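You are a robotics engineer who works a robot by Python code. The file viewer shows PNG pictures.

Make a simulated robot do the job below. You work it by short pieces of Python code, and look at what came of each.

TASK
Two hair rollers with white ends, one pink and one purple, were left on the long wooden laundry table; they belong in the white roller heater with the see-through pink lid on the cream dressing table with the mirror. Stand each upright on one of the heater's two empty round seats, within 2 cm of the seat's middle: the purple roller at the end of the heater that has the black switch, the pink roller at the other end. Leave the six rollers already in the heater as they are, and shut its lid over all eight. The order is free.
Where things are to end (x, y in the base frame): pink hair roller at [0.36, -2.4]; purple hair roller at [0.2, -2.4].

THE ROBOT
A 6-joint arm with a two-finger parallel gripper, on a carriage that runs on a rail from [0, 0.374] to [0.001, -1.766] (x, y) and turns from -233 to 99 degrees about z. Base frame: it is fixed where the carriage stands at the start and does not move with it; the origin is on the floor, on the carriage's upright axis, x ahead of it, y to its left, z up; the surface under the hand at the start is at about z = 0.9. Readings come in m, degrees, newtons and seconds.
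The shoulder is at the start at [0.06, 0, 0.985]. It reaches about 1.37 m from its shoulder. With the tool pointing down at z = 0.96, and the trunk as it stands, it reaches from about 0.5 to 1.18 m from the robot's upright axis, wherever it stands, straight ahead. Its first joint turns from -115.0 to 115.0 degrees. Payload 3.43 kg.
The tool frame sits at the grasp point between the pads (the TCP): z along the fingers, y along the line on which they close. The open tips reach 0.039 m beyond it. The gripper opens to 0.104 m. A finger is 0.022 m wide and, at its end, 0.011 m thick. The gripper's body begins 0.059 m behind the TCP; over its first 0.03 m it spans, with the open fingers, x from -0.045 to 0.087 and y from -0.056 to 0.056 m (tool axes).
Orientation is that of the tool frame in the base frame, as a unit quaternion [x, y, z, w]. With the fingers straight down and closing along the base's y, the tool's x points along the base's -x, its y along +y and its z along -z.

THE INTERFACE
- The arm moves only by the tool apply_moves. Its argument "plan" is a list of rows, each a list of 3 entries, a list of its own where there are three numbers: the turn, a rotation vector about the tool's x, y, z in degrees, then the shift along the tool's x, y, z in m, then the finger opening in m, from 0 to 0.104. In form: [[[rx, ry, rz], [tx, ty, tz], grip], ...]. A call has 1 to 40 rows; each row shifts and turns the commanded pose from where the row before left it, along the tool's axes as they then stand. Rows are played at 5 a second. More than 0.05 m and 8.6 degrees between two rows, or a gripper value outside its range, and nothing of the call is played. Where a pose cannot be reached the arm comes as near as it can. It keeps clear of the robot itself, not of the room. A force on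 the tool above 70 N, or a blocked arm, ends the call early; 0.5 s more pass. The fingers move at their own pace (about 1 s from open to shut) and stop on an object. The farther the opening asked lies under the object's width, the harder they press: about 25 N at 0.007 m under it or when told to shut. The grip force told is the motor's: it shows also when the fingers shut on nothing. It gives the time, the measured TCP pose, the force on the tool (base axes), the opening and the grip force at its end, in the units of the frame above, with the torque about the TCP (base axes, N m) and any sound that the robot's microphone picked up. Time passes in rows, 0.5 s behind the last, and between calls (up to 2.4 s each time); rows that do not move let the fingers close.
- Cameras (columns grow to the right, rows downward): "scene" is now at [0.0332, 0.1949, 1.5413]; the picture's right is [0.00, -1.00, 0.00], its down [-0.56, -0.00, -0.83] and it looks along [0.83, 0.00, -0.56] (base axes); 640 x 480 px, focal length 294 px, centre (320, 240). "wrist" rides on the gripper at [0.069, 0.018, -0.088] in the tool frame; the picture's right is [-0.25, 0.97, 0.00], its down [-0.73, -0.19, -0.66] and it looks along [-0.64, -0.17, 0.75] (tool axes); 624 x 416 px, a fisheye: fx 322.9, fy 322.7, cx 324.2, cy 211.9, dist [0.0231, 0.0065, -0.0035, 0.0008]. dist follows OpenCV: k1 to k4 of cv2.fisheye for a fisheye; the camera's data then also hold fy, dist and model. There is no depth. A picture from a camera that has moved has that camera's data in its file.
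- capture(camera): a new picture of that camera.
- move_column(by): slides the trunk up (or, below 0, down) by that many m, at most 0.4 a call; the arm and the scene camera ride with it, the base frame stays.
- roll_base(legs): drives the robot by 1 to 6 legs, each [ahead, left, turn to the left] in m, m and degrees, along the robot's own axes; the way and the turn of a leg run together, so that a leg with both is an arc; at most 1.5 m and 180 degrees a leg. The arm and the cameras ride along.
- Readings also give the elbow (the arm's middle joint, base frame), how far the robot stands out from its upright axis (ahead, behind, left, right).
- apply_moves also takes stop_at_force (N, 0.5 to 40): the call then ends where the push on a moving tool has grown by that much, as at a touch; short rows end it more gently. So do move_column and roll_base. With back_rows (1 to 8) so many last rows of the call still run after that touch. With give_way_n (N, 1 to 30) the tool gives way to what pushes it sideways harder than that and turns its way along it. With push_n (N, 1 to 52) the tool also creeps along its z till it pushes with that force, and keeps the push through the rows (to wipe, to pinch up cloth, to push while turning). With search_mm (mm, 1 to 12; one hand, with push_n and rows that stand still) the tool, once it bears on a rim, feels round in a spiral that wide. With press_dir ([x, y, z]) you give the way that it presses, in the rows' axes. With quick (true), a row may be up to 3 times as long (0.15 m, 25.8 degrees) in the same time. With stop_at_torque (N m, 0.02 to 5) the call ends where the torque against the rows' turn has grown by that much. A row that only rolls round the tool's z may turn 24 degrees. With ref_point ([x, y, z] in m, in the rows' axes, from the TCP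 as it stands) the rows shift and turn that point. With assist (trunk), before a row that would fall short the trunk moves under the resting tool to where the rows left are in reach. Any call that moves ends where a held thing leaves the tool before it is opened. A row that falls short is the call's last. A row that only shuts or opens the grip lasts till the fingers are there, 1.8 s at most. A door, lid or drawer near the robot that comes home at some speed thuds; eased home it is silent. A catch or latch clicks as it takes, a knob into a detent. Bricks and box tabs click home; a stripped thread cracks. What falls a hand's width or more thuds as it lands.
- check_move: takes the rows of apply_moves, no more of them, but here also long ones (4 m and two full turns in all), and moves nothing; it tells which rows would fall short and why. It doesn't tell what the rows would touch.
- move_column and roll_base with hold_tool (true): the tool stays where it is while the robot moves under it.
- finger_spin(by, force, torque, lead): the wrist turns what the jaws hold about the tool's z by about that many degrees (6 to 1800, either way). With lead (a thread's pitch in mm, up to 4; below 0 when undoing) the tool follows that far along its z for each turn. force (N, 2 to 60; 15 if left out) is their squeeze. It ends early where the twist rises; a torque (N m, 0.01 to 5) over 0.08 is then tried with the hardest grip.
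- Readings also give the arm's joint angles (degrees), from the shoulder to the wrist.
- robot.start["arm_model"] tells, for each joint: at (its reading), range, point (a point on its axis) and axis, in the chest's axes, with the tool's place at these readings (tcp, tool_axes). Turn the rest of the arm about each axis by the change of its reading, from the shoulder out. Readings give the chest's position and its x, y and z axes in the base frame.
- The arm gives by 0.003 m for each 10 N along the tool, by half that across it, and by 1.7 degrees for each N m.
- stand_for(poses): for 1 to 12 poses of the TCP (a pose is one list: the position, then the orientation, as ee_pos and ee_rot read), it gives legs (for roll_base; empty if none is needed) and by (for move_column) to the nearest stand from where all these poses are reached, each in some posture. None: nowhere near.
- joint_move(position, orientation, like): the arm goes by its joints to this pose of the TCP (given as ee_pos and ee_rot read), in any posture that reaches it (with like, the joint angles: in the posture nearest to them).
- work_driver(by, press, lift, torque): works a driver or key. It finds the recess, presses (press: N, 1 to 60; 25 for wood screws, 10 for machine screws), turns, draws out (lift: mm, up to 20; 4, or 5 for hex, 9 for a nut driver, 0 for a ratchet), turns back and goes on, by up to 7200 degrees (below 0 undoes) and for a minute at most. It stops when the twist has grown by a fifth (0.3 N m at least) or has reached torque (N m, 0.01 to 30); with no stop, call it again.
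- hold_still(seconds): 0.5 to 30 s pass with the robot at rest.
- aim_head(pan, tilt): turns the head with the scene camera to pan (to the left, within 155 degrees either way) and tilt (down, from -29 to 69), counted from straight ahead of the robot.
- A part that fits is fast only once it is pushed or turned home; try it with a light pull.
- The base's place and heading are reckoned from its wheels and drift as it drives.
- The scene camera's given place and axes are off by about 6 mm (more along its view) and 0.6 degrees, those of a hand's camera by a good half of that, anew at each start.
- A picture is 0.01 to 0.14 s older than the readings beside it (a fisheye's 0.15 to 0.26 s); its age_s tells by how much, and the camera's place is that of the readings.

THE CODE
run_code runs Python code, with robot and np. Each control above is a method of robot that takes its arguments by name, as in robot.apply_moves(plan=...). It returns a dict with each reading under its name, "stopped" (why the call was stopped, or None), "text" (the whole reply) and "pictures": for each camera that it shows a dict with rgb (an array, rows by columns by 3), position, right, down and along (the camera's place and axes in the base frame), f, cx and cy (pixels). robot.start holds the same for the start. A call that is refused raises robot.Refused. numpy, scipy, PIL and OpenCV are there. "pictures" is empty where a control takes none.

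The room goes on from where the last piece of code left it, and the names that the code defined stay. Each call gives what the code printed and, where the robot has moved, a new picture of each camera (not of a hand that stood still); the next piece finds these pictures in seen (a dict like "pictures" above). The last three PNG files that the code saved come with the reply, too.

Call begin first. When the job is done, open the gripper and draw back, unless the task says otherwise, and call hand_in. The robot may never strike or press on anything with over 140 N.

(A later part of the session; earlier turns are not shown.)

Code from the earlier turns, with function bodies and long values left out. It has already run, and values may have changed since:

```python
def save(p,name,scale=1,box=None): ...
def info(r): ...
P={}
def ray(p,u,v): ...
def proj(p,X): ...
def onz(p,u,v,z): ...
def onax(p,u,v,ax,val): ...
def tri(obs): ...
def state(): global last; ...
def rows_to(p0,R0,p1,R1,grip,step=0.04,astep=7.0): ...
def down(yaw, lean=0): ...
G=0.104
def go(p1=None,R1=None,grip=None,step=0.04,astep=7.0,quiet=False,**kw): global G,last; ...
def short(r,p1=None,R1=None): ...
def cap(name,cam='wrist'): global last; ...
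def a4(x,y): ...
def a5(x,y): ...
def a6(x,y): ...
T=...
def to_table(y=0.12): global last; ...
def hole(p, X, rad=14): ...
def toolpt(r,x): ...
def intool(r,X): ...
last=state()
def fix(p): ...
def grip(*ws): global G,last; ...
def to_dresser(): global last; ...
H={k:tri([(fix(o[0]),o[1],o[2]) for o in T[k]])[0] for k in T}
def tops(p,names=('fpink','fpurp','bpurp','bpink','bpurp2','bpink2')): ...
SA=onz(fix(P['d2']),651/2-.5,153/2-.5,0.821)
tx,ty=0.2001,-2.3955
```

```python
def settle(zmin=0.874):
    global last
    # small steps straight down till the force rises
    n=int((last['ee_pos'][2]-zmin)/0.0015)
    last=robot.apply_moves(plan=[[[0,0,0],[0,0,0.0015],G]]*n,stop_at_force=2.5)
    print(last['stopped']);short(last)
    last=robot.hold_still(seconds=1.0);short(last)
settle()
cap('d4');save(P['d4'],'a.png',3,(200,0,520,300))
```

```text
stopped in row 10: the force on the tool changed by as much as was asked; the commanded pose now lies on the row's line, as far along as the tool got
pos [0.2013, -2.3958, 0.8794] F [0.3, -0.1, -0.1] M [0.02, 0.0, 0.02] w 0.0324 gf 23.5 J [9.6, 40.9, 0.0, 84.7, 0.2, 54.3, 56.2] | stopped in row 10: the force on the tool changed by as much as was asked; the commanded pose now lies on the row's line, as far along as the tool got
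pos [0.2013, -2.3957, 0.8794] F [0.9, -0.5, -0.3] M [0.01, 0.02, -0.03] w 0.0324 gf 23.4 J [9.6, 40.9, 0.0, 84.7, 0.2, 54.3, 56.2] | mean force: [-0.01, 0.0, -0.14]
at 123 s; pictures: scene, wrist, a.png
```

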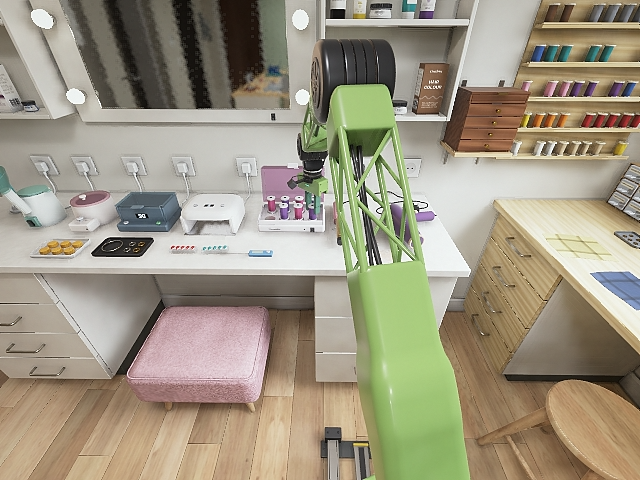

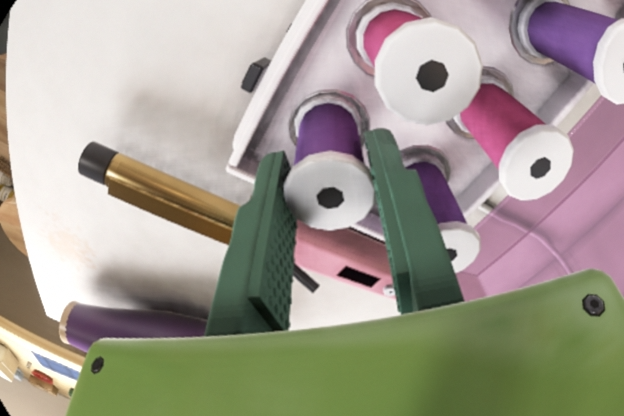

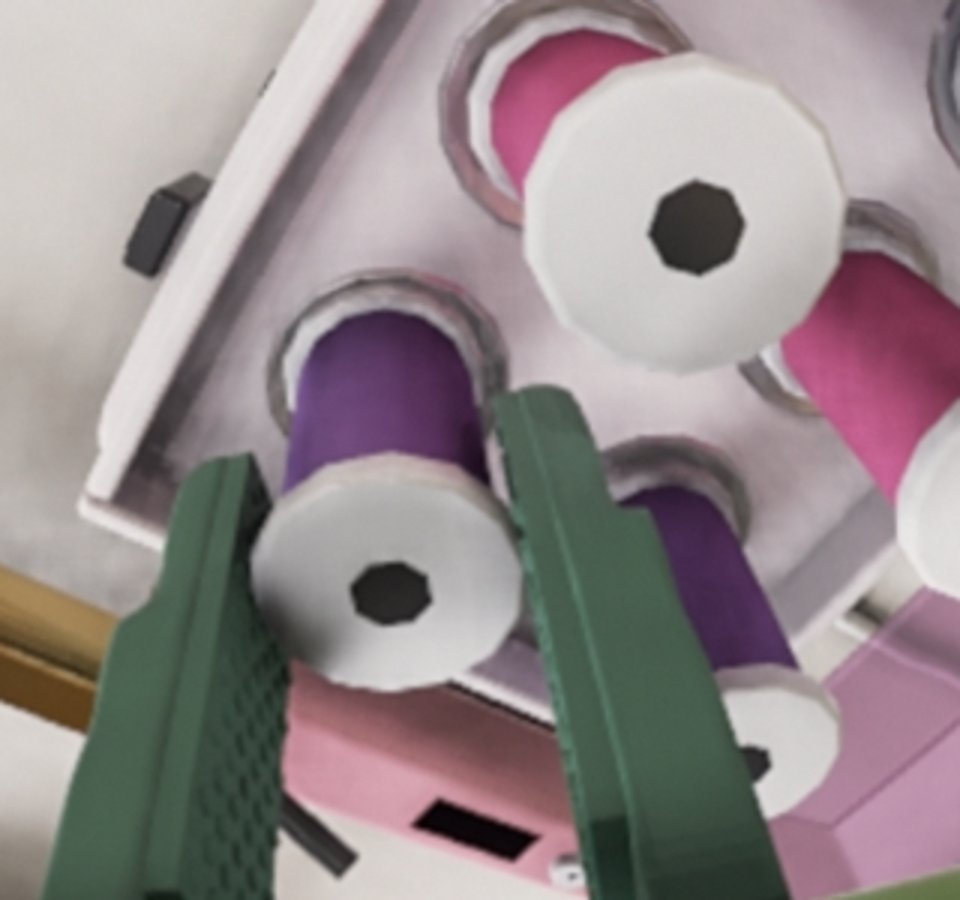

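```python
grip(0.036,0.044)
last=robot.apply_moves(plan=[[[0,0,0],[0,0,-0.008],G]]*10);short(last)
cap('d5');H['A']=np.array([0.2005,-2.3955,0.8798]);tops(P['d5'],('A','fpink','bpink','bpurp2'))
save(P['d5'],'a.png',2)
```

```text
pos [0.2011, -2.3958, 0.8794] F [0.1, 0.3, -0.7] M [-0.01, -0.02, 0.01] w 0.0360 gf 0.0 J [9.5, 40.9, 0.0, 84.7, -0.2, 54.3, 56.5] | mean force: [0.0, -0.31, -0.27]
pos [0.2011, -2.3957, 0.8794] F [-0.1, -0.1, -1.5] M [0.02, -0.03, 0.03] w 0.0439 gf 0.1 J [9.5, 40.9, 0.0, 84.7, -0.2, 54.3, 56.5] | mean force: [0.02, -0.17, 0.13]
pos [0.1998, -2.3941, 0.9597] F [0.1, -0.1, -0.3] M [-0.02, -0.01, 0.01] w 0.0439 gf 0.2 J [9.5, 37.9, 0.0, 80.3, -0.2, 61.8, 56.5]
  A [ 0.2011 -2.3947  0.8798] d [0.0006 0.0008]
  fpink [ 0.2545 -2.3964  0.8798] d [ 0.0009 -0.0004]
  bpink [ 0.2546 -2.455   0.8798] d [ 0.0012 -0.0002]
  bpurp2 [ 0.309  -2.455   0.8798] d [0.001  0.0001]
at 128 s; pictures: scene, wrist, a.png
```

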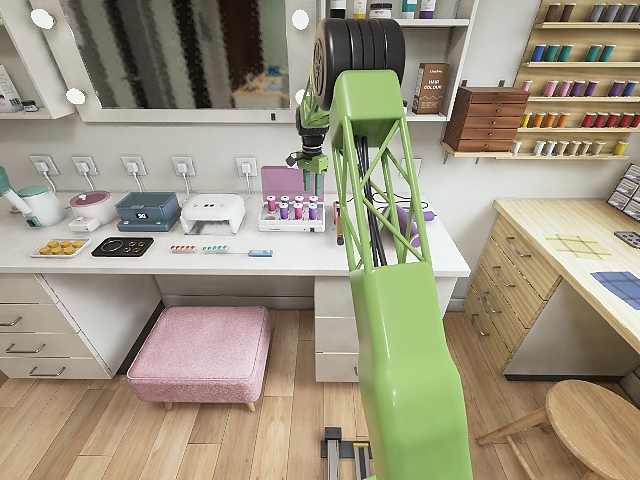

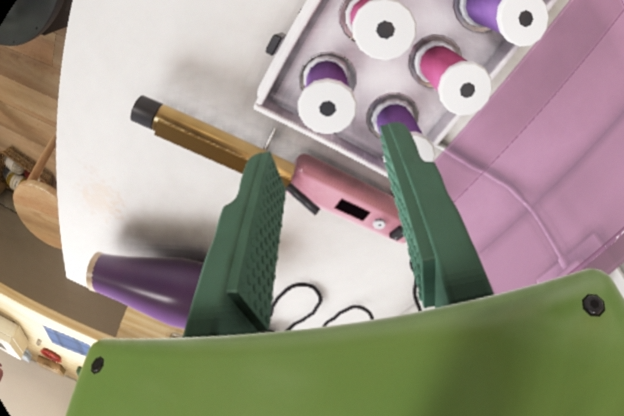

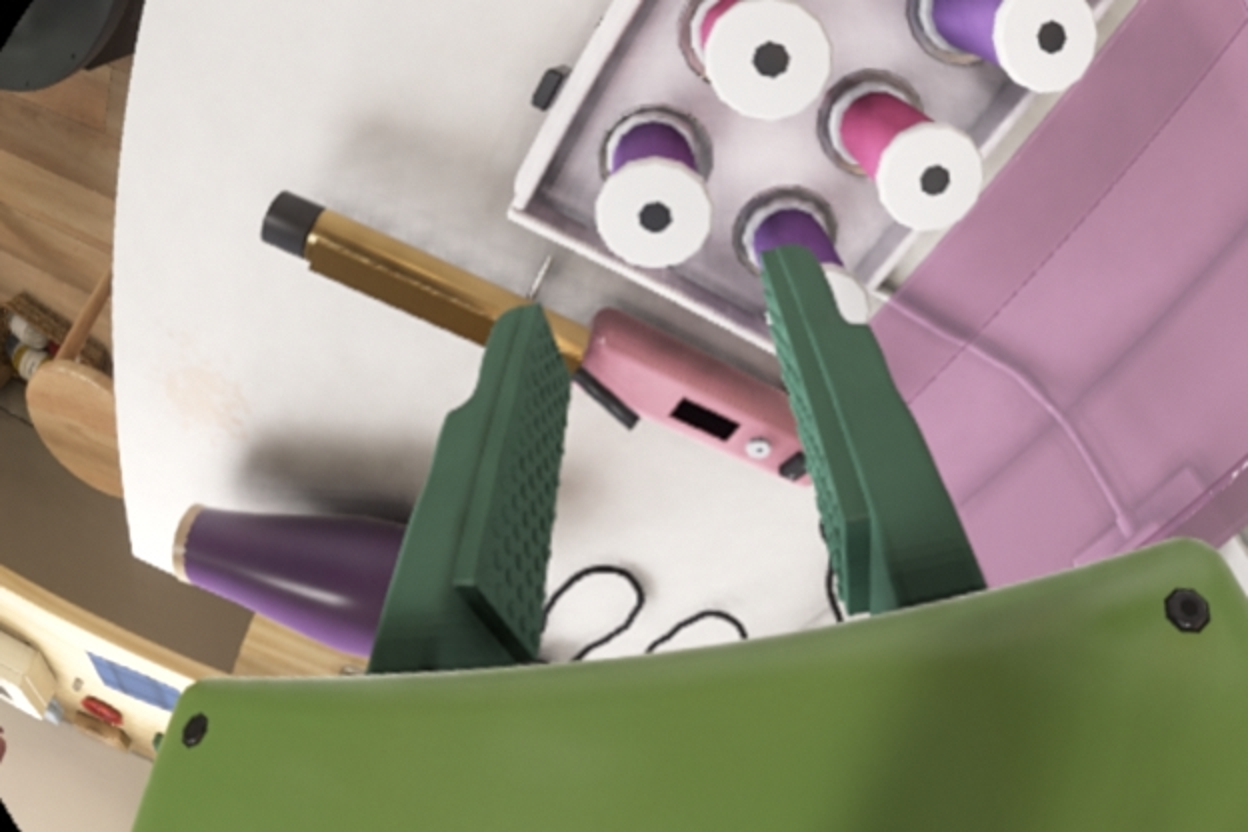

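```python
go([0.22,-2.30,1.02],down(-90),grip=0.07,step=0.03)
to_table()
go([0.80,0.03,1.08],down(0));cap('u0')
go([0.893,0.014,1.03],down(0),step=0.025);cap('u1')
o=[hole(fix(P[k]),[0.893,0.014,0.9604],20) for k in ('u0','u1')]
print(tri(o),[onz(*a,0.9604) for a in o])
save(P['u1'],'a.png',2)
```

```text
pos [0.2219, -2.3017, 1.0187] F [0.8, 0.3, 0.0] M [-0.02, -0.01, 0.01] w 0.0699 gf 0.0 J [6.7, 29.1, 0.0, 89.8, 0.0, 61.2, 14.3] err [ 0.0019 -0.0017 -0.0013] 0.08deg
pos [0.2195, -2.3019, 1.0615] F [-0.1, 0.2, -0.8] M [-0.01, -0.01, 0.02] w 0.0699 gf 0.0 J [6.8, 27.8, 0.0, 86.5, 0.1, 65.8, 14.3] err [-0.0024 -0.0002  0.0015] 0.29deg
pos [0.1414, -2.1736, 1.0666] F [-0.5, -0.2, 0.0] M [0.04, -0.01, -0.02] w 0.0699 gf 0.0 J [10.7, 16.6, 0.0, 104.9, -0.1, 58.3, -11.0] err [ 0.0022  0.0011 -0.0034] 0.35deg
pos [0.1406, -2.1732, 1.2193] F [-0.4, -0.5, 0.0] M [-0.03, 0.0, 0.01] w 0.0699 gf 0.1 J [10.7, 16.6, 0.0, 104.8, -0.2, 58.6, -10.8]
pos [-0.1207, -2.1771, 1.218] F [-0.4, 0.3, 0.3] M [0.03, 0.02, 0.0] w 0.0699 gf 0.1 J [10.7, 16.6, 0.0, 104.8, -0.1, 58.6, -10.9]
pos [-0.1278, -0.5834, 1.2188] F [0.1, -0.2, -0.4] M [-0.01, 0.0, -0.03] w 0.0699 gf 0.0 J [10.7, 16.6, 0.0, 104.7, -0.2, 58.6, -10.8]
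[-0.0053, 0.1203, -90.3]
pos [0.7069, -0.001, 1.2178] F [0.2, -0.4, 0.5] M [-0.01, -0.02, 0.0] w 0.0699 gf 0.1 J [10.7, 16.6, 0.0, 104.7, -0.2, 58.6, -10.8]
[0.0029, 0.1227, 0.0]
pos [0.7975, 0.0292, 1.0803] F [-0.1, 0.2, 0.8] M [0.02, 0.02, -0.01] w 0.0699 gf 0.2 J [7.0, 28.7, 0.0, 103.3, -0.3, 48.0, -7.1] err [-0.0025 -0.0008  0.0003] 0.32deg
pos [0.8958, 0.0136, 1.0302] F [-0.5, 0.7, -0.3] M [0.03, -0.03, 0.02] w 0.0699 gf 0.0 J [7.4, 37.7, 0.0, 91.8, 0.4, 50.5, -7.4] err [ 0.0028 -0.0004  0.0002] 0.41deg
(array([0.8904, 0.0137, 0.9619]), [0.0001, 0.0001]) [array([0.8916, 0.0136, 0.9604]), array([0.891 , 0.0135, 0.9604])]
at 154 s; pictures: scene, wrist, a.png
```

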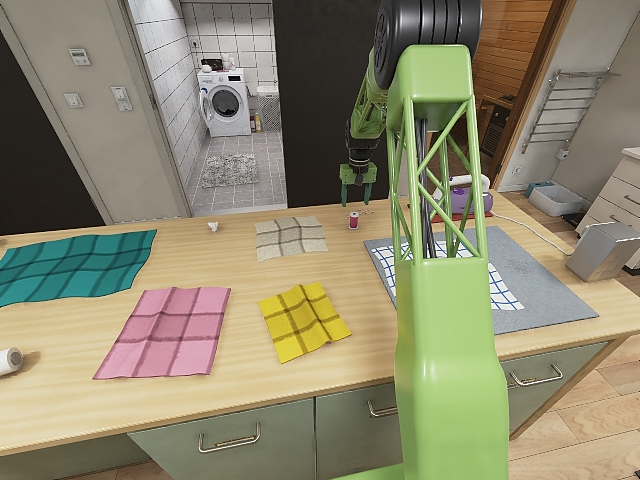

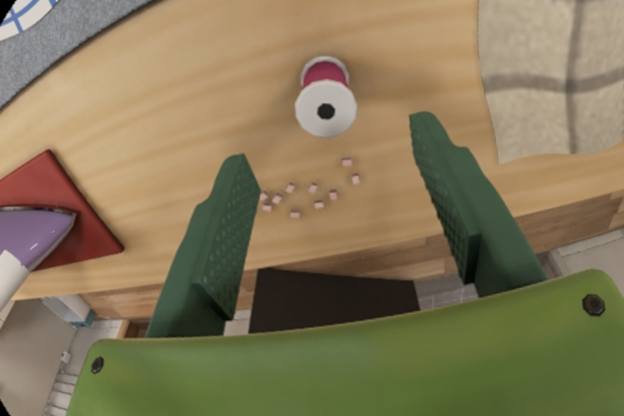

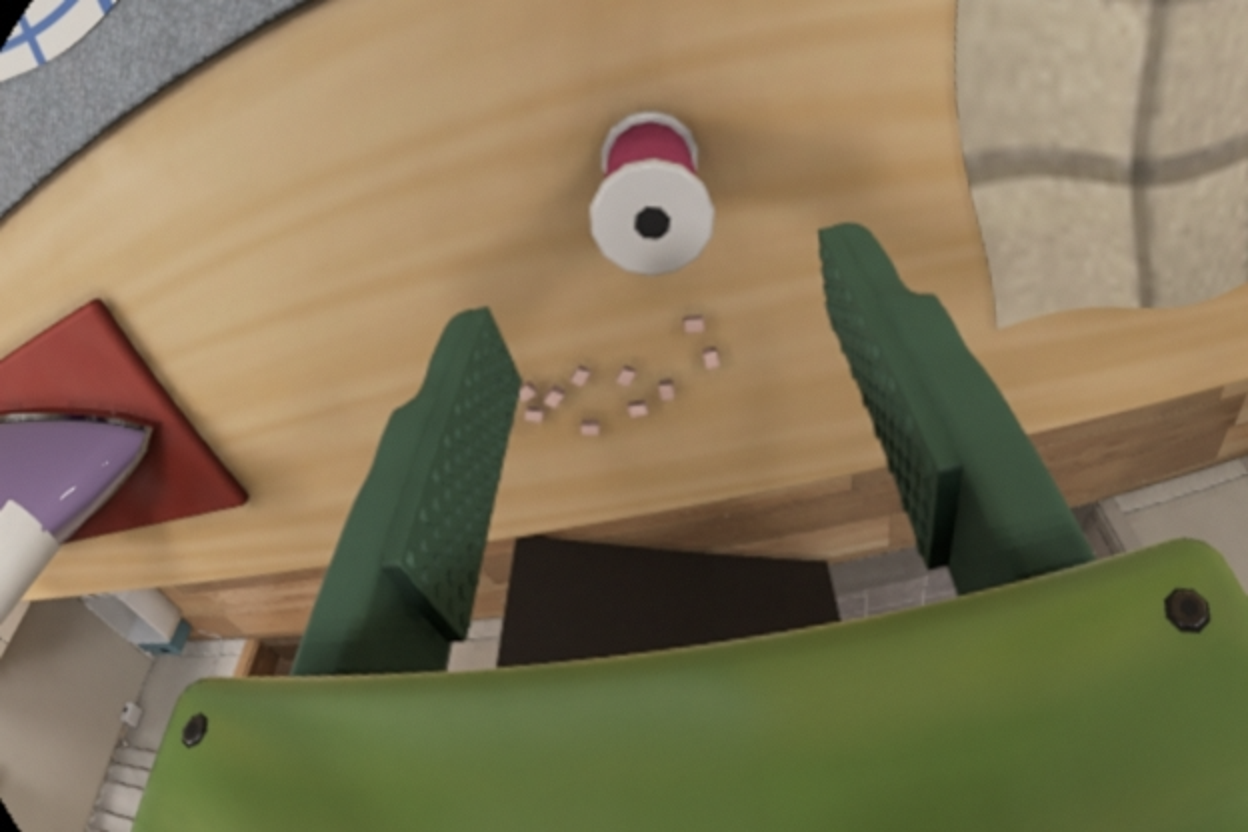

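```python
Xq=np.array([0.8913,0.0136,0.9604])
go([Xq[0],Xq[1],1.005],down(0),grip=0.06,step=0.012)
go([Xq[0],Xq[1],0.961],down(0),step=0.012,stop_at_force=6)
cap('g3');save(P['g3'],'a.png',2)
o=hole(P['g3'],Xq,25);print(o[1:],intool(last,onz(fix(o[0]),o[1],o[2],Xq[2])))
```

```text
pos [0.8914, 0.0127, 1.0044] F [-0.6, -0.3, 0.2] M [0.0, 0.01, 0.02] w 0.0602 gf 0.1 J [7.4, 38.6, 0.0, 93.6, 0.0, 47.8, -7.5] err [ 0.0001 -0.0009 -0.0006] 0.20deg
pos [0.8918, 0.0157, 0.9618] F [-0.2, -0.4, 0.7] M [0.03, 0.01, -0.04] w 0.0602 gf 0.2 J [7.3, 40.8, 0.0, 95.4, 0.0, 43.8, -7.4] err [0.0005 0.0021 0.0008] 0.16deg
(np.float64(329.62516212710767), np.float64(206.29442282749676)) [-0.0036 -0.0013  0.0014]
at 157 s; pictures: scene, wrist, a.png
```

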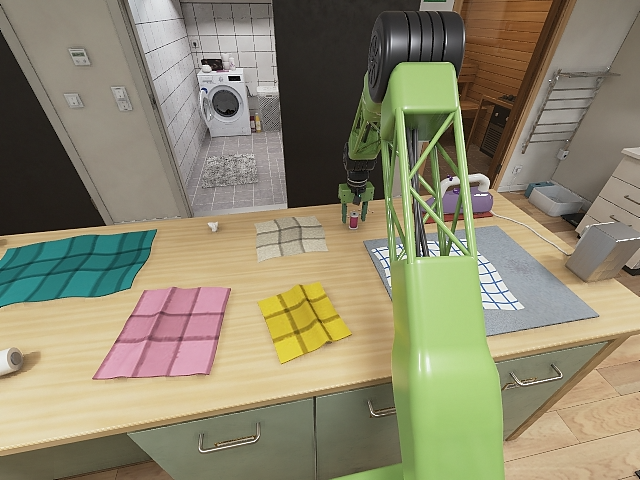

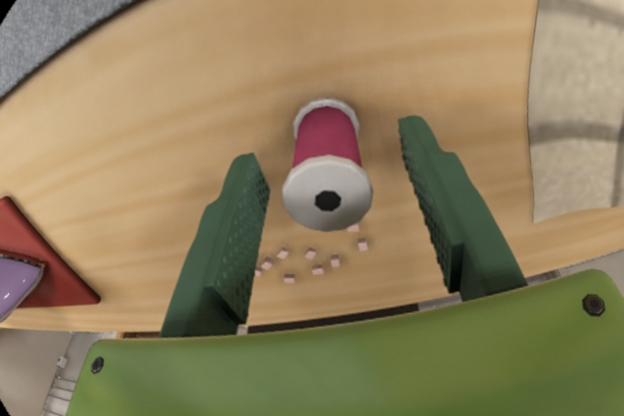

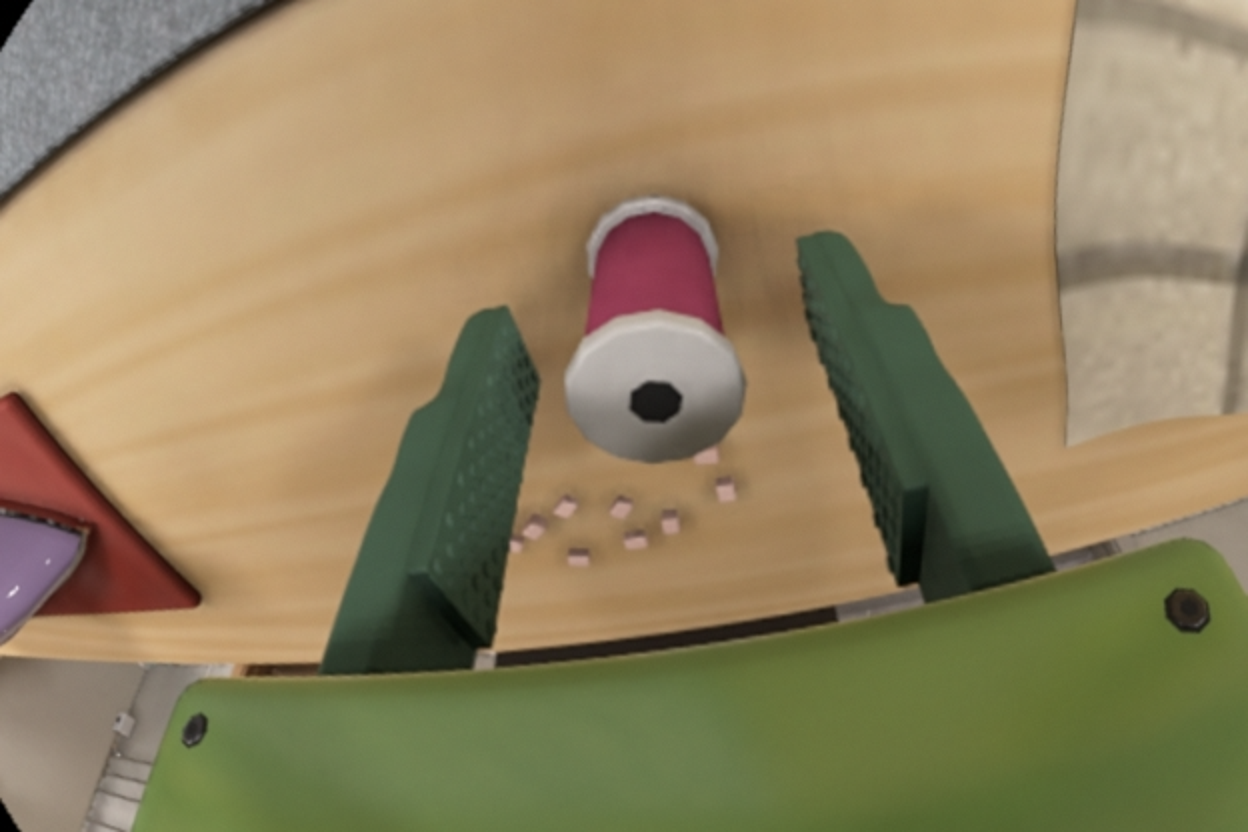

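```python
last=robot.apply_moves(plan=[[[0,0,0],[-0.001,-0.0012,0.001],G]]);short(last)
grip(0.04,0.034,0.029,0.023)
cap('g4');save(P['g4'],'a.png',4,(240,70,420,260))
zg2=last['ee_pos'][2];print('grasp z',zg2)
go(np.array(last['ee_pos'])+[0,0,0.04],down(0),step=0.01)
cap('g5');save(P['g5'],'b.png',4,(240,70,420,260))
```

```text
pos [0.8914, 0.0146, 0.9609] F [0.1, 0.3, 0.2] M [0.0, 0.0, 0.01] w 0.0602 gf 0.0 J [7.3, 40.9, 0.0, 95.3, 0.0, 43.8, -7.5]
pos [0.8913, 0.0148, 0.9611] F [-0.3, 0.8, 0.3] M [0.01, -0.02, 0.02] w 0.0401 gf 0.0 J [7.3, 40.9, 0.0, 95.3, 0.0, 43.8, -7.5] | mean force: [-0.09, 0.0, 0.26]
pos [0.8913, 0.0147, 0.9611] F [0.3, 0.0, 0.1] M [0.0, -0.02, 0.01] w 0.0341 gf 0.1 J [7.3, 40.9, 0.0, 95.3, 0.0, 43.8, -7.5] | mean force: [-0.05, 0.17, 0.12]
pos [0.8913, 0.0148, 0.9611] F [0.2, 0.1, 0.3] M [-0.02, 0.02, -0.01] w 0.0329 gf 9.2 J [7.3, 40.9, 0.0, 95.3, 0.0, 43.8, -7.5] | mean force: [0.04, -0.1, 0.22]
pos [0.8913, 0.0147, 0.961] F [0.7, 0.1, -0.1] M [0.01, -0.01, 0.03] w 0.0329 gf 24.3 J [7.3, 40.9, 0.0, 95.3, 0.0, 43.8, -7.5] | mean force: [-0.27, -0.13, -0.3]
grasp z 0.961
pos [0.8909, 0.0143, 1.0003] F [0.3, 0.5, 0.1] M [-0.01, 0.01, -0.02] w 0.0329 gf 23.9 J [7.5, 38.8, 0.0, 93.8, 0.7, 47.3, -8.1] err [-0.0004 -0.0004 -0.0007] 0.58deg
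at 163 s; pictures: scene, wrist, a.png, b.png
```

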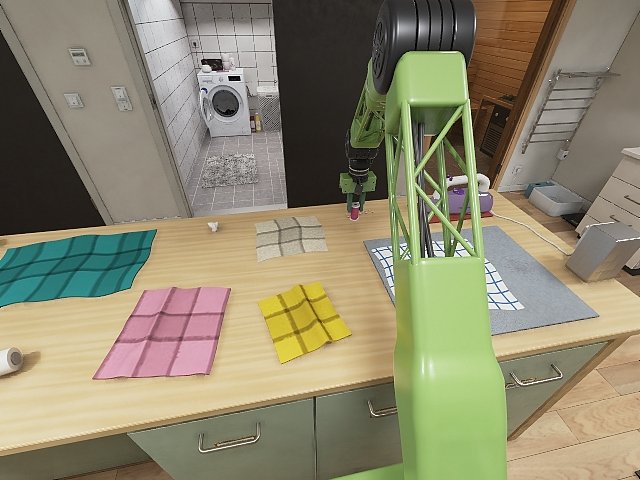

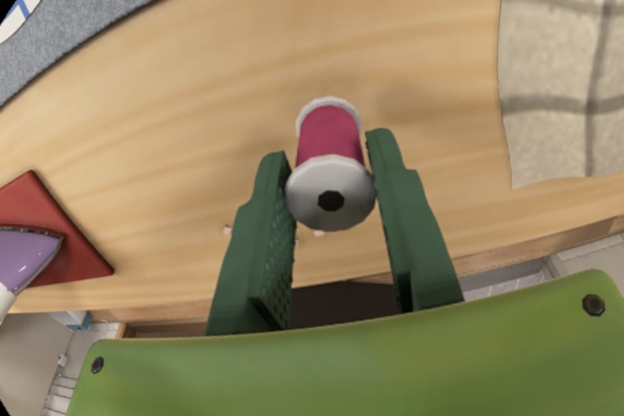

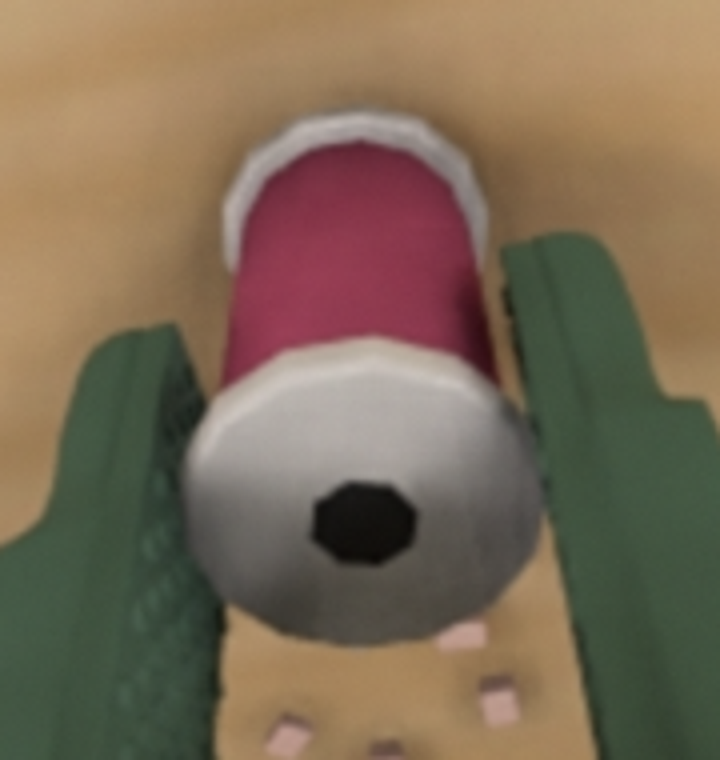

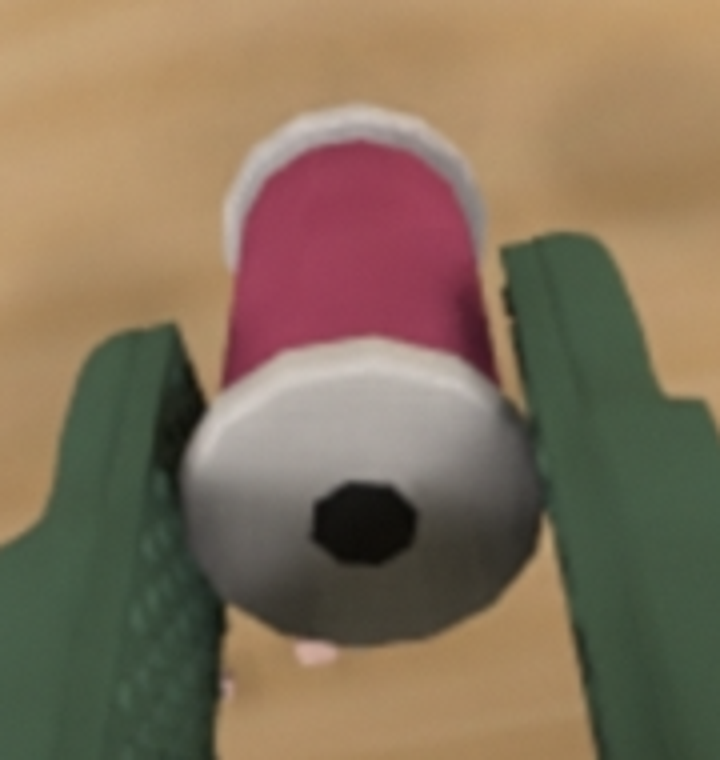

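```python
to_dresser()
go([0.30,-2.27,1.03],down(-90),step=0.03)
go([0.385,-2.35,1.0],down(-45),step=0.025);cap('e1');tops(P['e1'],('A','fpink','fpurp','bpink','bpurp2','bpink2'))
save(P['e1'],'a.png',2)
go([0.3635,-2.395,0.965],down(-45),step=0.02);cap('e2');tops(P['e2'],('A','fpink','fpurp','bpink','bpurp2','bpink2'))
save(P['e2'],'b.png',2)
```

```text
pos [0.8902, 0.0137, 1.1214] F [0.2, 0.8, -0.3] M [-0.01, 0.01, -0.03] w 0.0329 gf 23.9 J [7.5, 33.5, 0.0, 87.6, 0.6, 58.9, -7.9] err [-0.0007 -0.0006  0.0014] 0.00deg
pos [0.7217, 0.0494, 1.2184] F [-0.2, 0.3, -1.1] M [0.0, -0.02, 0.01] w 0.0329 gf 24.3 J [6.2, 17.0, 0.0, 104.0, 0.0, 58.8, -6.3] err [ 0.0026  0.002  -0.0016] 0.20deg
pos [-0.1039, -0.5953, 1.2177] F [-0.5, 0.0, -0.5] M [-0.02, -0.02, 0.0] w 0.0329 gf 23.5 J [6.1, 17.0, 0.0, 104.0, -0.4, 58.9, -6.0]
pos [-0.1122, -2.1933, 1.2183] F [-0.5, -0.3, 0.0] M [-0.02, -0.02, 0.0] w 0.0329 gf 24.3 J [6.1, 17.0, 0.0, 104.0, -0.5, 58.9, -6.0]
[-0.0021, -1.4757, -93.2]
pos [0.1881, -2.1763, 1.219] F [-0.9, 0.5, 0.2] M [-0.01, 0.0, 0.02] w 0.0329 gf 24.4 J [6.1, 17.0, 0.0, 104.0, -0.5, 58.9, -6.0]
[0.0023, -1.4741, -69.5]
pos [0.1887, -2.1779, 1.0694] F [-0.6, -0.8, -0.3] M [0.02, -0.03, 0.0] w 0.0329 gf 23.9 J [6.1, 17.1, 0.0, 104.0, -0.5, 58.8, -6.0]
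pos [0.3007, -2.2666, 1.0272] F [-0.1, -0.1, -0.6] M [0.0, 0.02, 0.0] w 0.0329 gf 24.3 J [0.1, 27.6, 0.0, 91.4, 0.3, 61.1, 20.5] err [ 0.0007  0.0034 -0.0028] 0.28deg
pos [0.3835, -2.3515, 1.0016] F [-0.5, 0.3, -0.1] M [-0.02, -0.01, 0.01] w 0.0329 gf 23.6 J [-3.1, 37.2, 0.0, 76.2, -0.1, 66.3, -20.7] err [-0.0015 -0.0015  0.0016] 0.50deg
  A [ 0.2    -2.3944  0.8798] d [-0.0005  0.0011]
  fpink [ 0.2534 -2.3963  0.8798] d [-0.0002 -0.0003]
  fpurp [ 0.3077 -2.3963  0.8798] d [-0.0008 -0.0004]
  bpink [ 0.2533 -2.455   0.8798] d [-0.0002 -0.0001]
  bpurp2 [ 0.3075 -2.455   0.8798] d [-0.0004  0.0002]
  bpink2 [ 0.3621 -2.4548  0.8798] d [-0.0004  0.0003]
pos [0.365, -2.3946, 0.9656] F [-0.1, 0.1, -0.7] M [0.0, 0.01, -0.01] w 0.0329 gf 23.3 J [-0.9, 41.1, 0.0, 72.9, -0.2, 66.1, -23.4] err [0.0015 0.0004 0.0006] 0.14deg
  A [ 0.2011 -2.3969  0.8798] d [ 0.0006 -0.0014]
  fpink [ 0.2535 -2.3965  0.8798] d [-0.0002 -0.0004]
  fpurp [ 0.3079 -2.3964  0.8798] d [-0.0006 -0.0006]
  bpink [ 0.2532 -2.455   0.8798] d [-0.0003 -0.0002]
  bpurp2 [ 0.3076 -2.4553  0.8798] d [-0.0004 -0.0001]
  bpink2 [ 0.3639 -2.4533  0.8798] d [0.0014 0.0018]
at 190 s; pictures: scene, wrist, a.png, b.png
```

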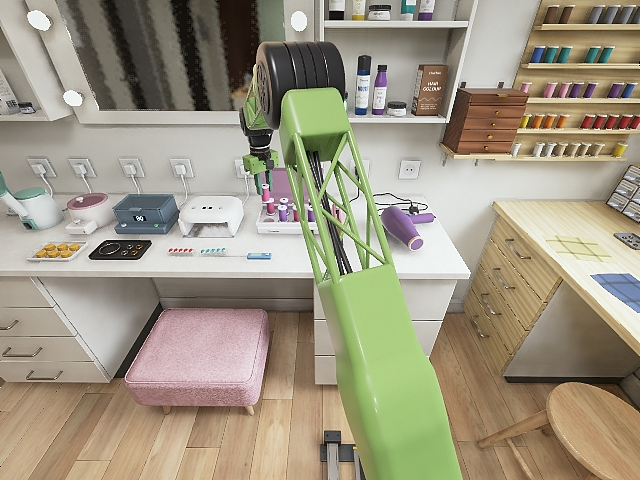

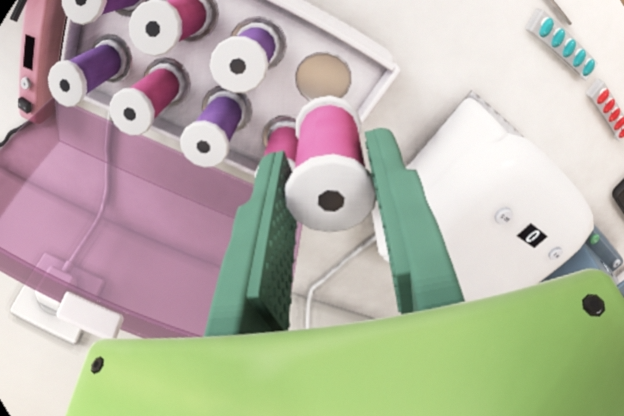

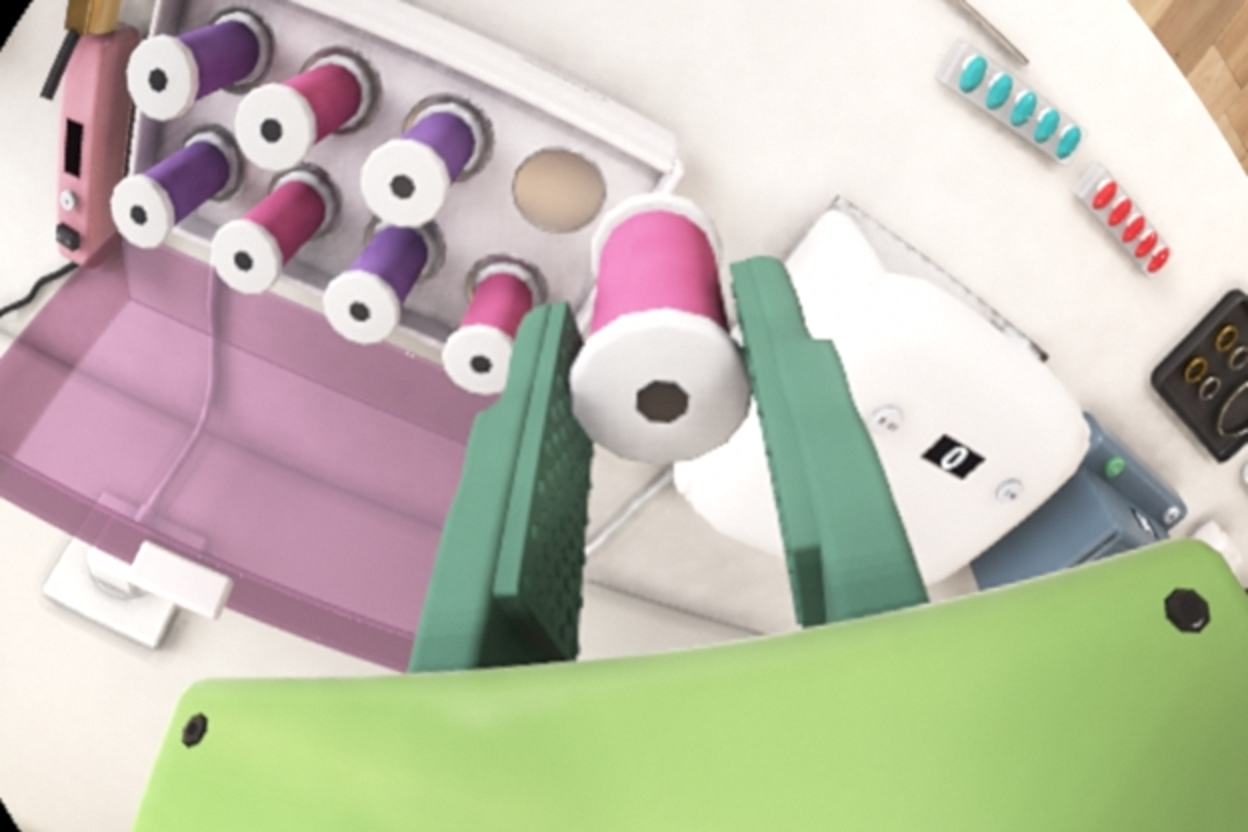

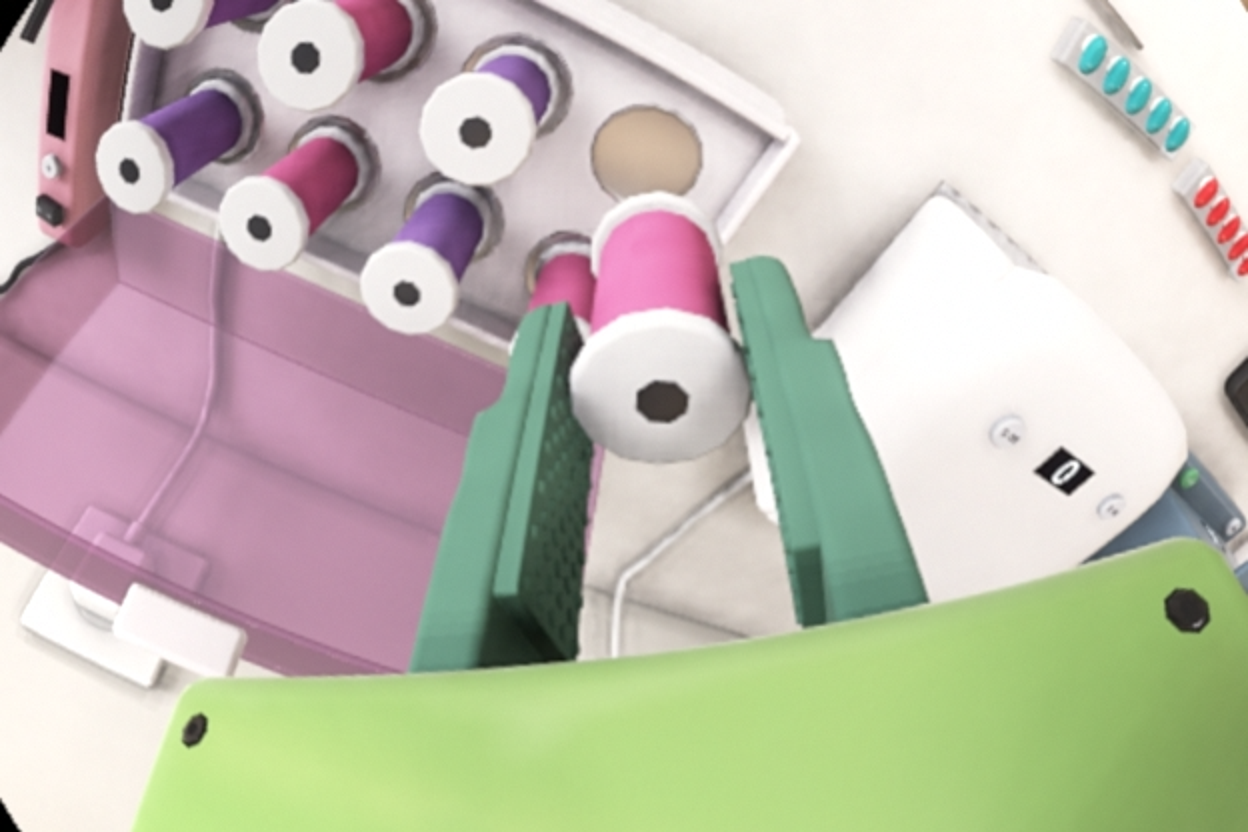

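```python
print(onz(fix(P['e2']),647/2-.5,152/2-.5,0.8205), onz(fix(P['e1']),559/2-.5,190/2-.5,0.8205))
tx,ty=0.3622,-2.3953
go([tx,ty,0.945],down(-45),step=0.01)
go([tx,ty,0.915],down(-45),step=0.008,stop_at_force=4)
go([tx,ty,0.892],down(-45),step=0.008,stop_at_force=4)
cap('e3');tops(P['e3'],('fpurp','bpurp2'))
save(P['e3'],'a.png',3,(130,0,450,300))
```

```text
[ 0.3607 -2.3948  0.8205] [ 0.3615 -2.3956  0.8205]
pos [0.3613, -2.3959, 0.9434] F [-0.7, 1.1, -0.8] M [0.0, 0.0, 0.04] w 0.0329 gf 24.1 J [-0.8, 41.7, 0.0, 74.3, -0.2, 64.1, -23.5] err [-0.0009 -0.0006 -0.0016] 0.14deg
pos [0.3625, -2.3964, 0.9159] F [0.1, 0.6, 0.3] M [-0.02, 0.01, 0.0] w 0.0329 gf 23.6 J [-0.8, 42.8, 0.0, 75.8, -0.2, 61.5, -23.4] err [ 0.0003 -0.0011  0.0009] 0.14deg
pos [0.3617, -2.3939, 0.892] F [0.4, -1.0, -0.1] M [0.01, -0.02, 0.0] w 0.0329 gf 24.1 J [-0.8, 43.6, 0.0, 77.3, -0.2, 59.1, -23.4] err [-0.0005  0.0014  0.    ] 0.14deg
  fpurp [ 0.3085 -2.3955  0.8798] d [0.     0.0004]
  bpurp2 [ 0.3079 -2.455   0.8798] d [-0.      0.0002]
at 194 s; pictures: scene, wrist, a.png
```

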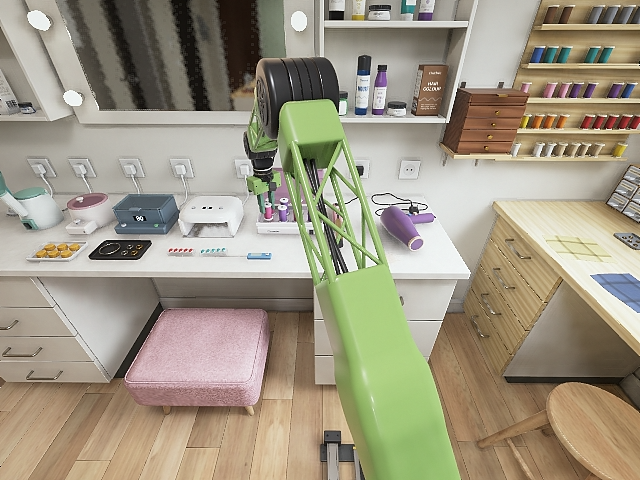

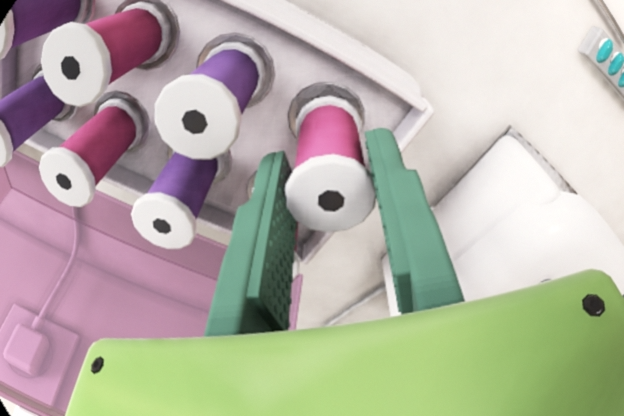

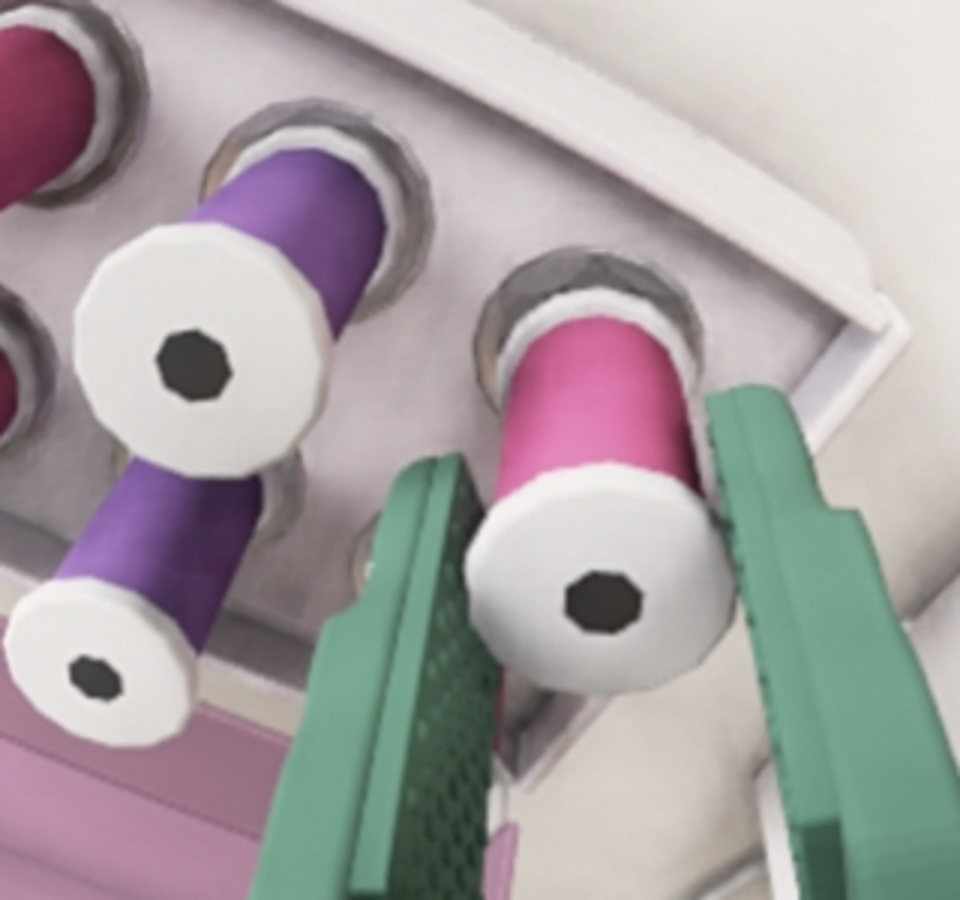

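```python
last=robot.apply_moves(plan=[[[0,0,0],[0.001,-0.0007,0.003],G]],stop_at_force=3);short(last)
settle()
cap('e4');save(P['e4'],'a.png',3,(130,0,450,300))
```

```text
pos [0.3606, -2.3957, 0.8879] F [-0.1, -0.5, -0.2] M [0.01, 0.01, 0.02] w 0.0329 gf 24.2 J [-0.7, 43.7, 0.0, 77.6, -0.2, 58.8, -23.5]
stopped in row 8: the force on the tool changed by as much as was asked; the commanded pose now lies on the row's line, as far along as the tool got
pos [0.3615, -2.3936, 0.882] F [0.0, 0.2, -0.2] M [-0.01, 0.03, -0.01] w 0.0329 gf 24.4 J [-0.7, 43.9, 0.0, 78.2, 0.3, 57.8, -23.9] | stopped in row 8: the force on the tool changed by as much as was asked; the commanded pose now lies on the row's line, as far along as the tool got
pos [0.3614, -2.3936, 0.882] F [0.4, 0.4, 0.8] M [0.03, 0.0, -0.01] w 0.0329 gf 23.4 J [-0.7, 43.9, 0.0, 78.2, 0.3, 57.8, -23.9] | mean force: [0.06, 0.05, 0.1]
at 199 s; pictures: scene, wrist, a.png
```

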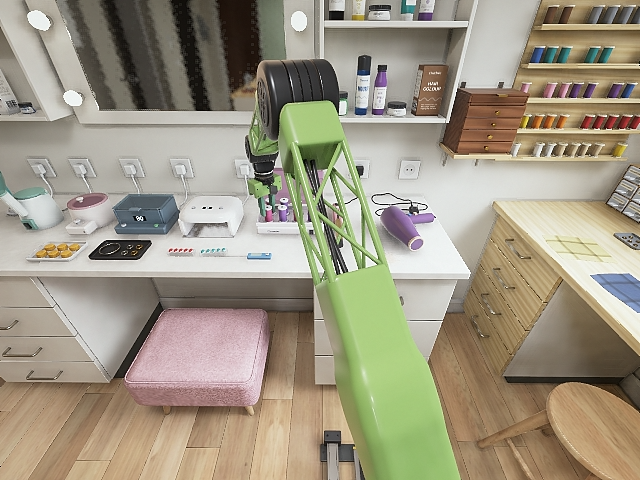

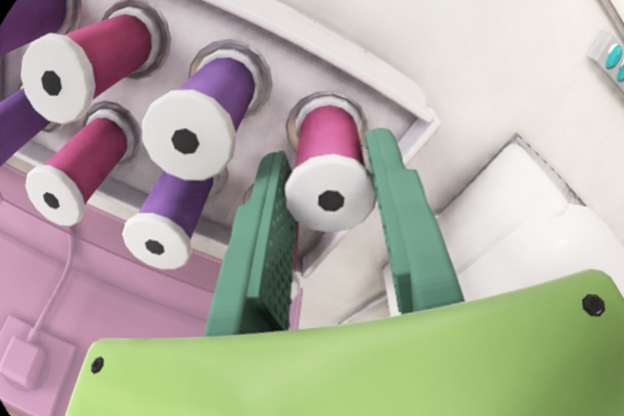

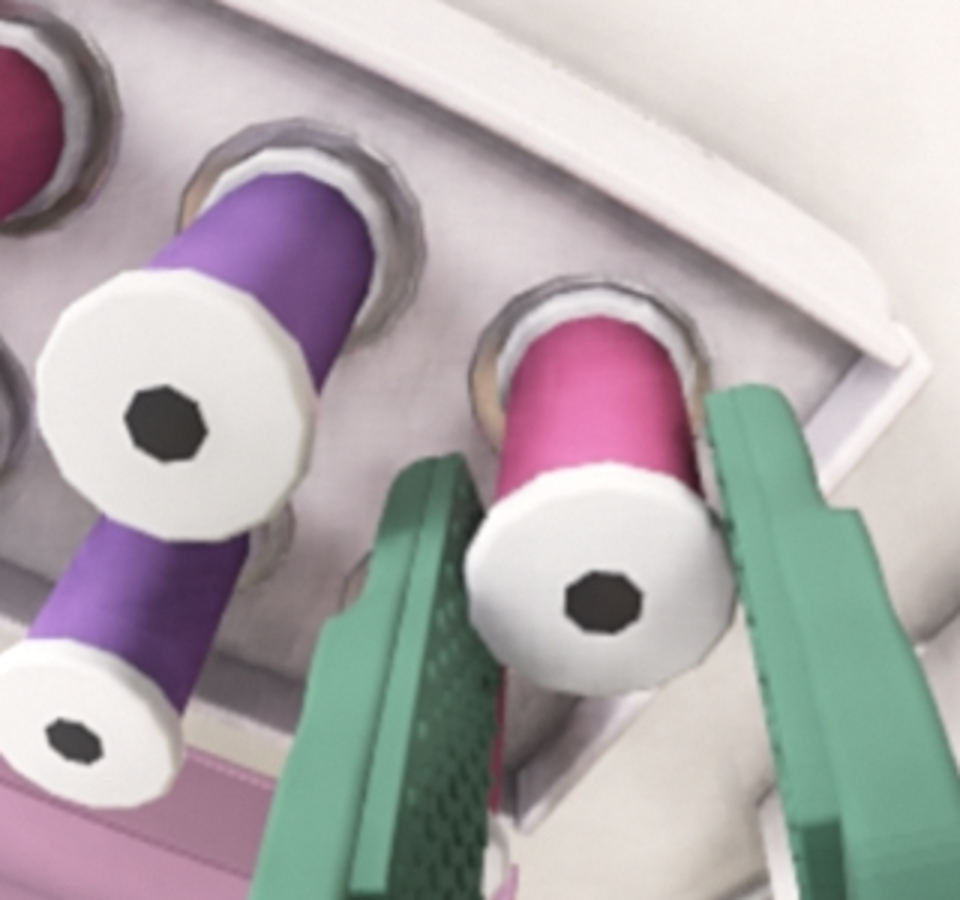

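```python
for i in range(4):
    last=robot.apply_moves(plan=[[[0,0,0],[0,0,0.0008],G]]+[[[0,0,0],[0,0,0],G]]*4);short(last)
    if last['mean force'][2]>0.8: break
```

```text
pos [0.3597, -2.3947, 0.8799] F [0.1, 0.3, 3.3] M [-0.01, -0.01, 0.03] w 0.0329 gf 23.9 J [-0.6, 43.9, 0.0, 78.3, 0.3, 57.7, -23.9] | mean force: [0.88, 0.15, 2.71]
at 200 s; pictures: scene, wrist
```

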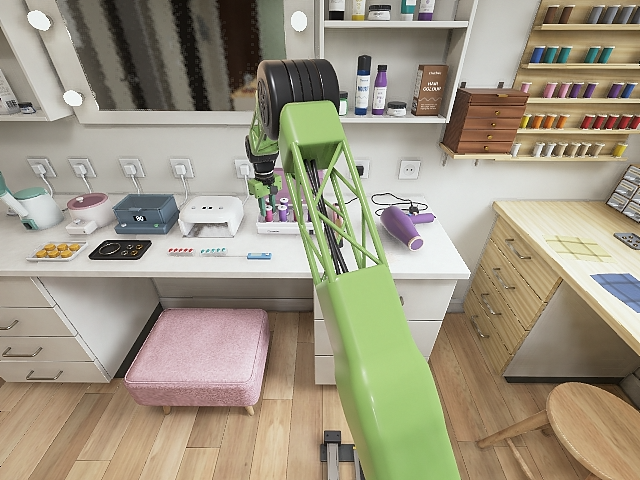

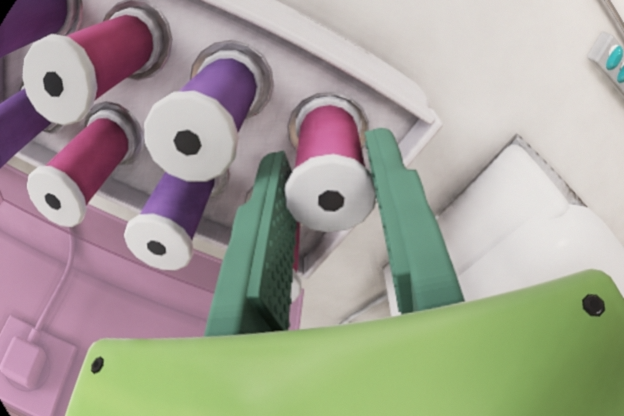

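```python
grip(0.036,0.044)
last=robot.apply_moves(plan=[[[0,0,0],[0,0,-0.008],G]]*11);short(last)
cap('e5');H['B']=np.array([0.362,-2.3955,0.8798]);tops(P['e5'],('A','B','fpink','fpurp','bpink','bpurp2'))
go([0.30,-2.38,1.05],down(-90),grip=0.104,step=0.025)
go([0.28,-2.44,1.08],down(-90),step=0.025);cap('L1');save(P['L1'],'a.png',2)
go([0.36,-2.42,1.05],down(-60),step=0.025);cap('L2');save(P['L2'],'b.png',2)
go([0.25,-2.40,1.05],down(-110),step=0.025);cap('L3');save(P['L3'],'c.png',2)
```

```text
pos [0.3598, -2.3939, 0.8794] F [-0.2, -0.7, 0.1] M [-0.01, 0.05, 0.04] w 0.0369 gf 0.1 J [-0.6, 43.9, 0.0, 78.4, 0.3, 57.6, -23.9] | mean force: [-0.16, -0.2, 0.67]
pos [0.3598, -2.3939, 0.8794] F [-0.2, -0.1, 0.1] M [0.03, 0.0, -0.02] w 0.0444 gf 0.0 J [-0.6, 43.9, 0.0, 78.3, 0.3, 57.6, -23.9] | mean force: [-0.17, -0.11, -0.13]
pos [0.3591, -2.396, 0.9673] F [0.0, 0.8, -0.2] M [0.0, -0.01, 0.01] w 0.0444 gf 0.1 J [-0.6, 41.0, 0.0, 72.9, 0.3, 66.0, -23.9]
  A [ 0.2009 -2.397   0.8798] d [ 0.0004 -0.0015]
  B [ 0.3607 -2.394   0.8798] d [-0.0013  0.0015]
  fpink [ 0.2535 -2.3962  0.8798] d [-0.0002 -0.0002]
  fpurp [ 0.3078 -2.3962  0.8798] d [-0.0007 -0.0003]
  bpink [ 0.2532 -2.4548  0.8798] d [-0.0003  0.0001]
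  bpurp2 [ 0.3075 -2.4548  0.8798] d [-0.0005  0.0004]
pos [0.3017, -2.3799, 1.0482] F [-0.8, -0.3, 0.2] M [-0.01, 0.02, -0.01] w 0.1036 gf 0.1 J [2.4, 35.8, 0.0, 72.9, -0.1, 71.1, 18.8] err [ 0.0017  0.0001 -0.0018] 0.51deg
pos [0.2816, -2.4413, 1.0832] F [-0.2, 0.2, -0.3] M [0.0, 0.0, -0.02] w 0.1036 gf 0.1 J [4.8, 40.6, 0.0, 59.1, 0.0, 80.5, 15.7] err [ 0.0016 -0.0013  0.0032] 0.36deg
pos [0.3579, -2.4182, 1.0488] F [0.0, -0.1, -0.3] M [-0.01, -0.02, 0.02] w 0.1036 gf 0.1 J [-0.1, 41.3, 0.0, 61.9, -0.3, 77.0, -9.5] err [-0.0021  0.0018 -0.0012] 0.57deg
pos [0.2498, -2.3999, 1.0496] F [0.1, 0.7, 0.5] M [0.01, 0.01, -0.01] w 0.1036 gf 0.1 J [6.0, 36.2, 0.0, 72.1, 0.1, 71.8, 35.1] err [-0.0002  0.0001 -0.0004] 0.38deg
at 212 s; pictures: scene, wrist, a.png, b.png, c.png
```

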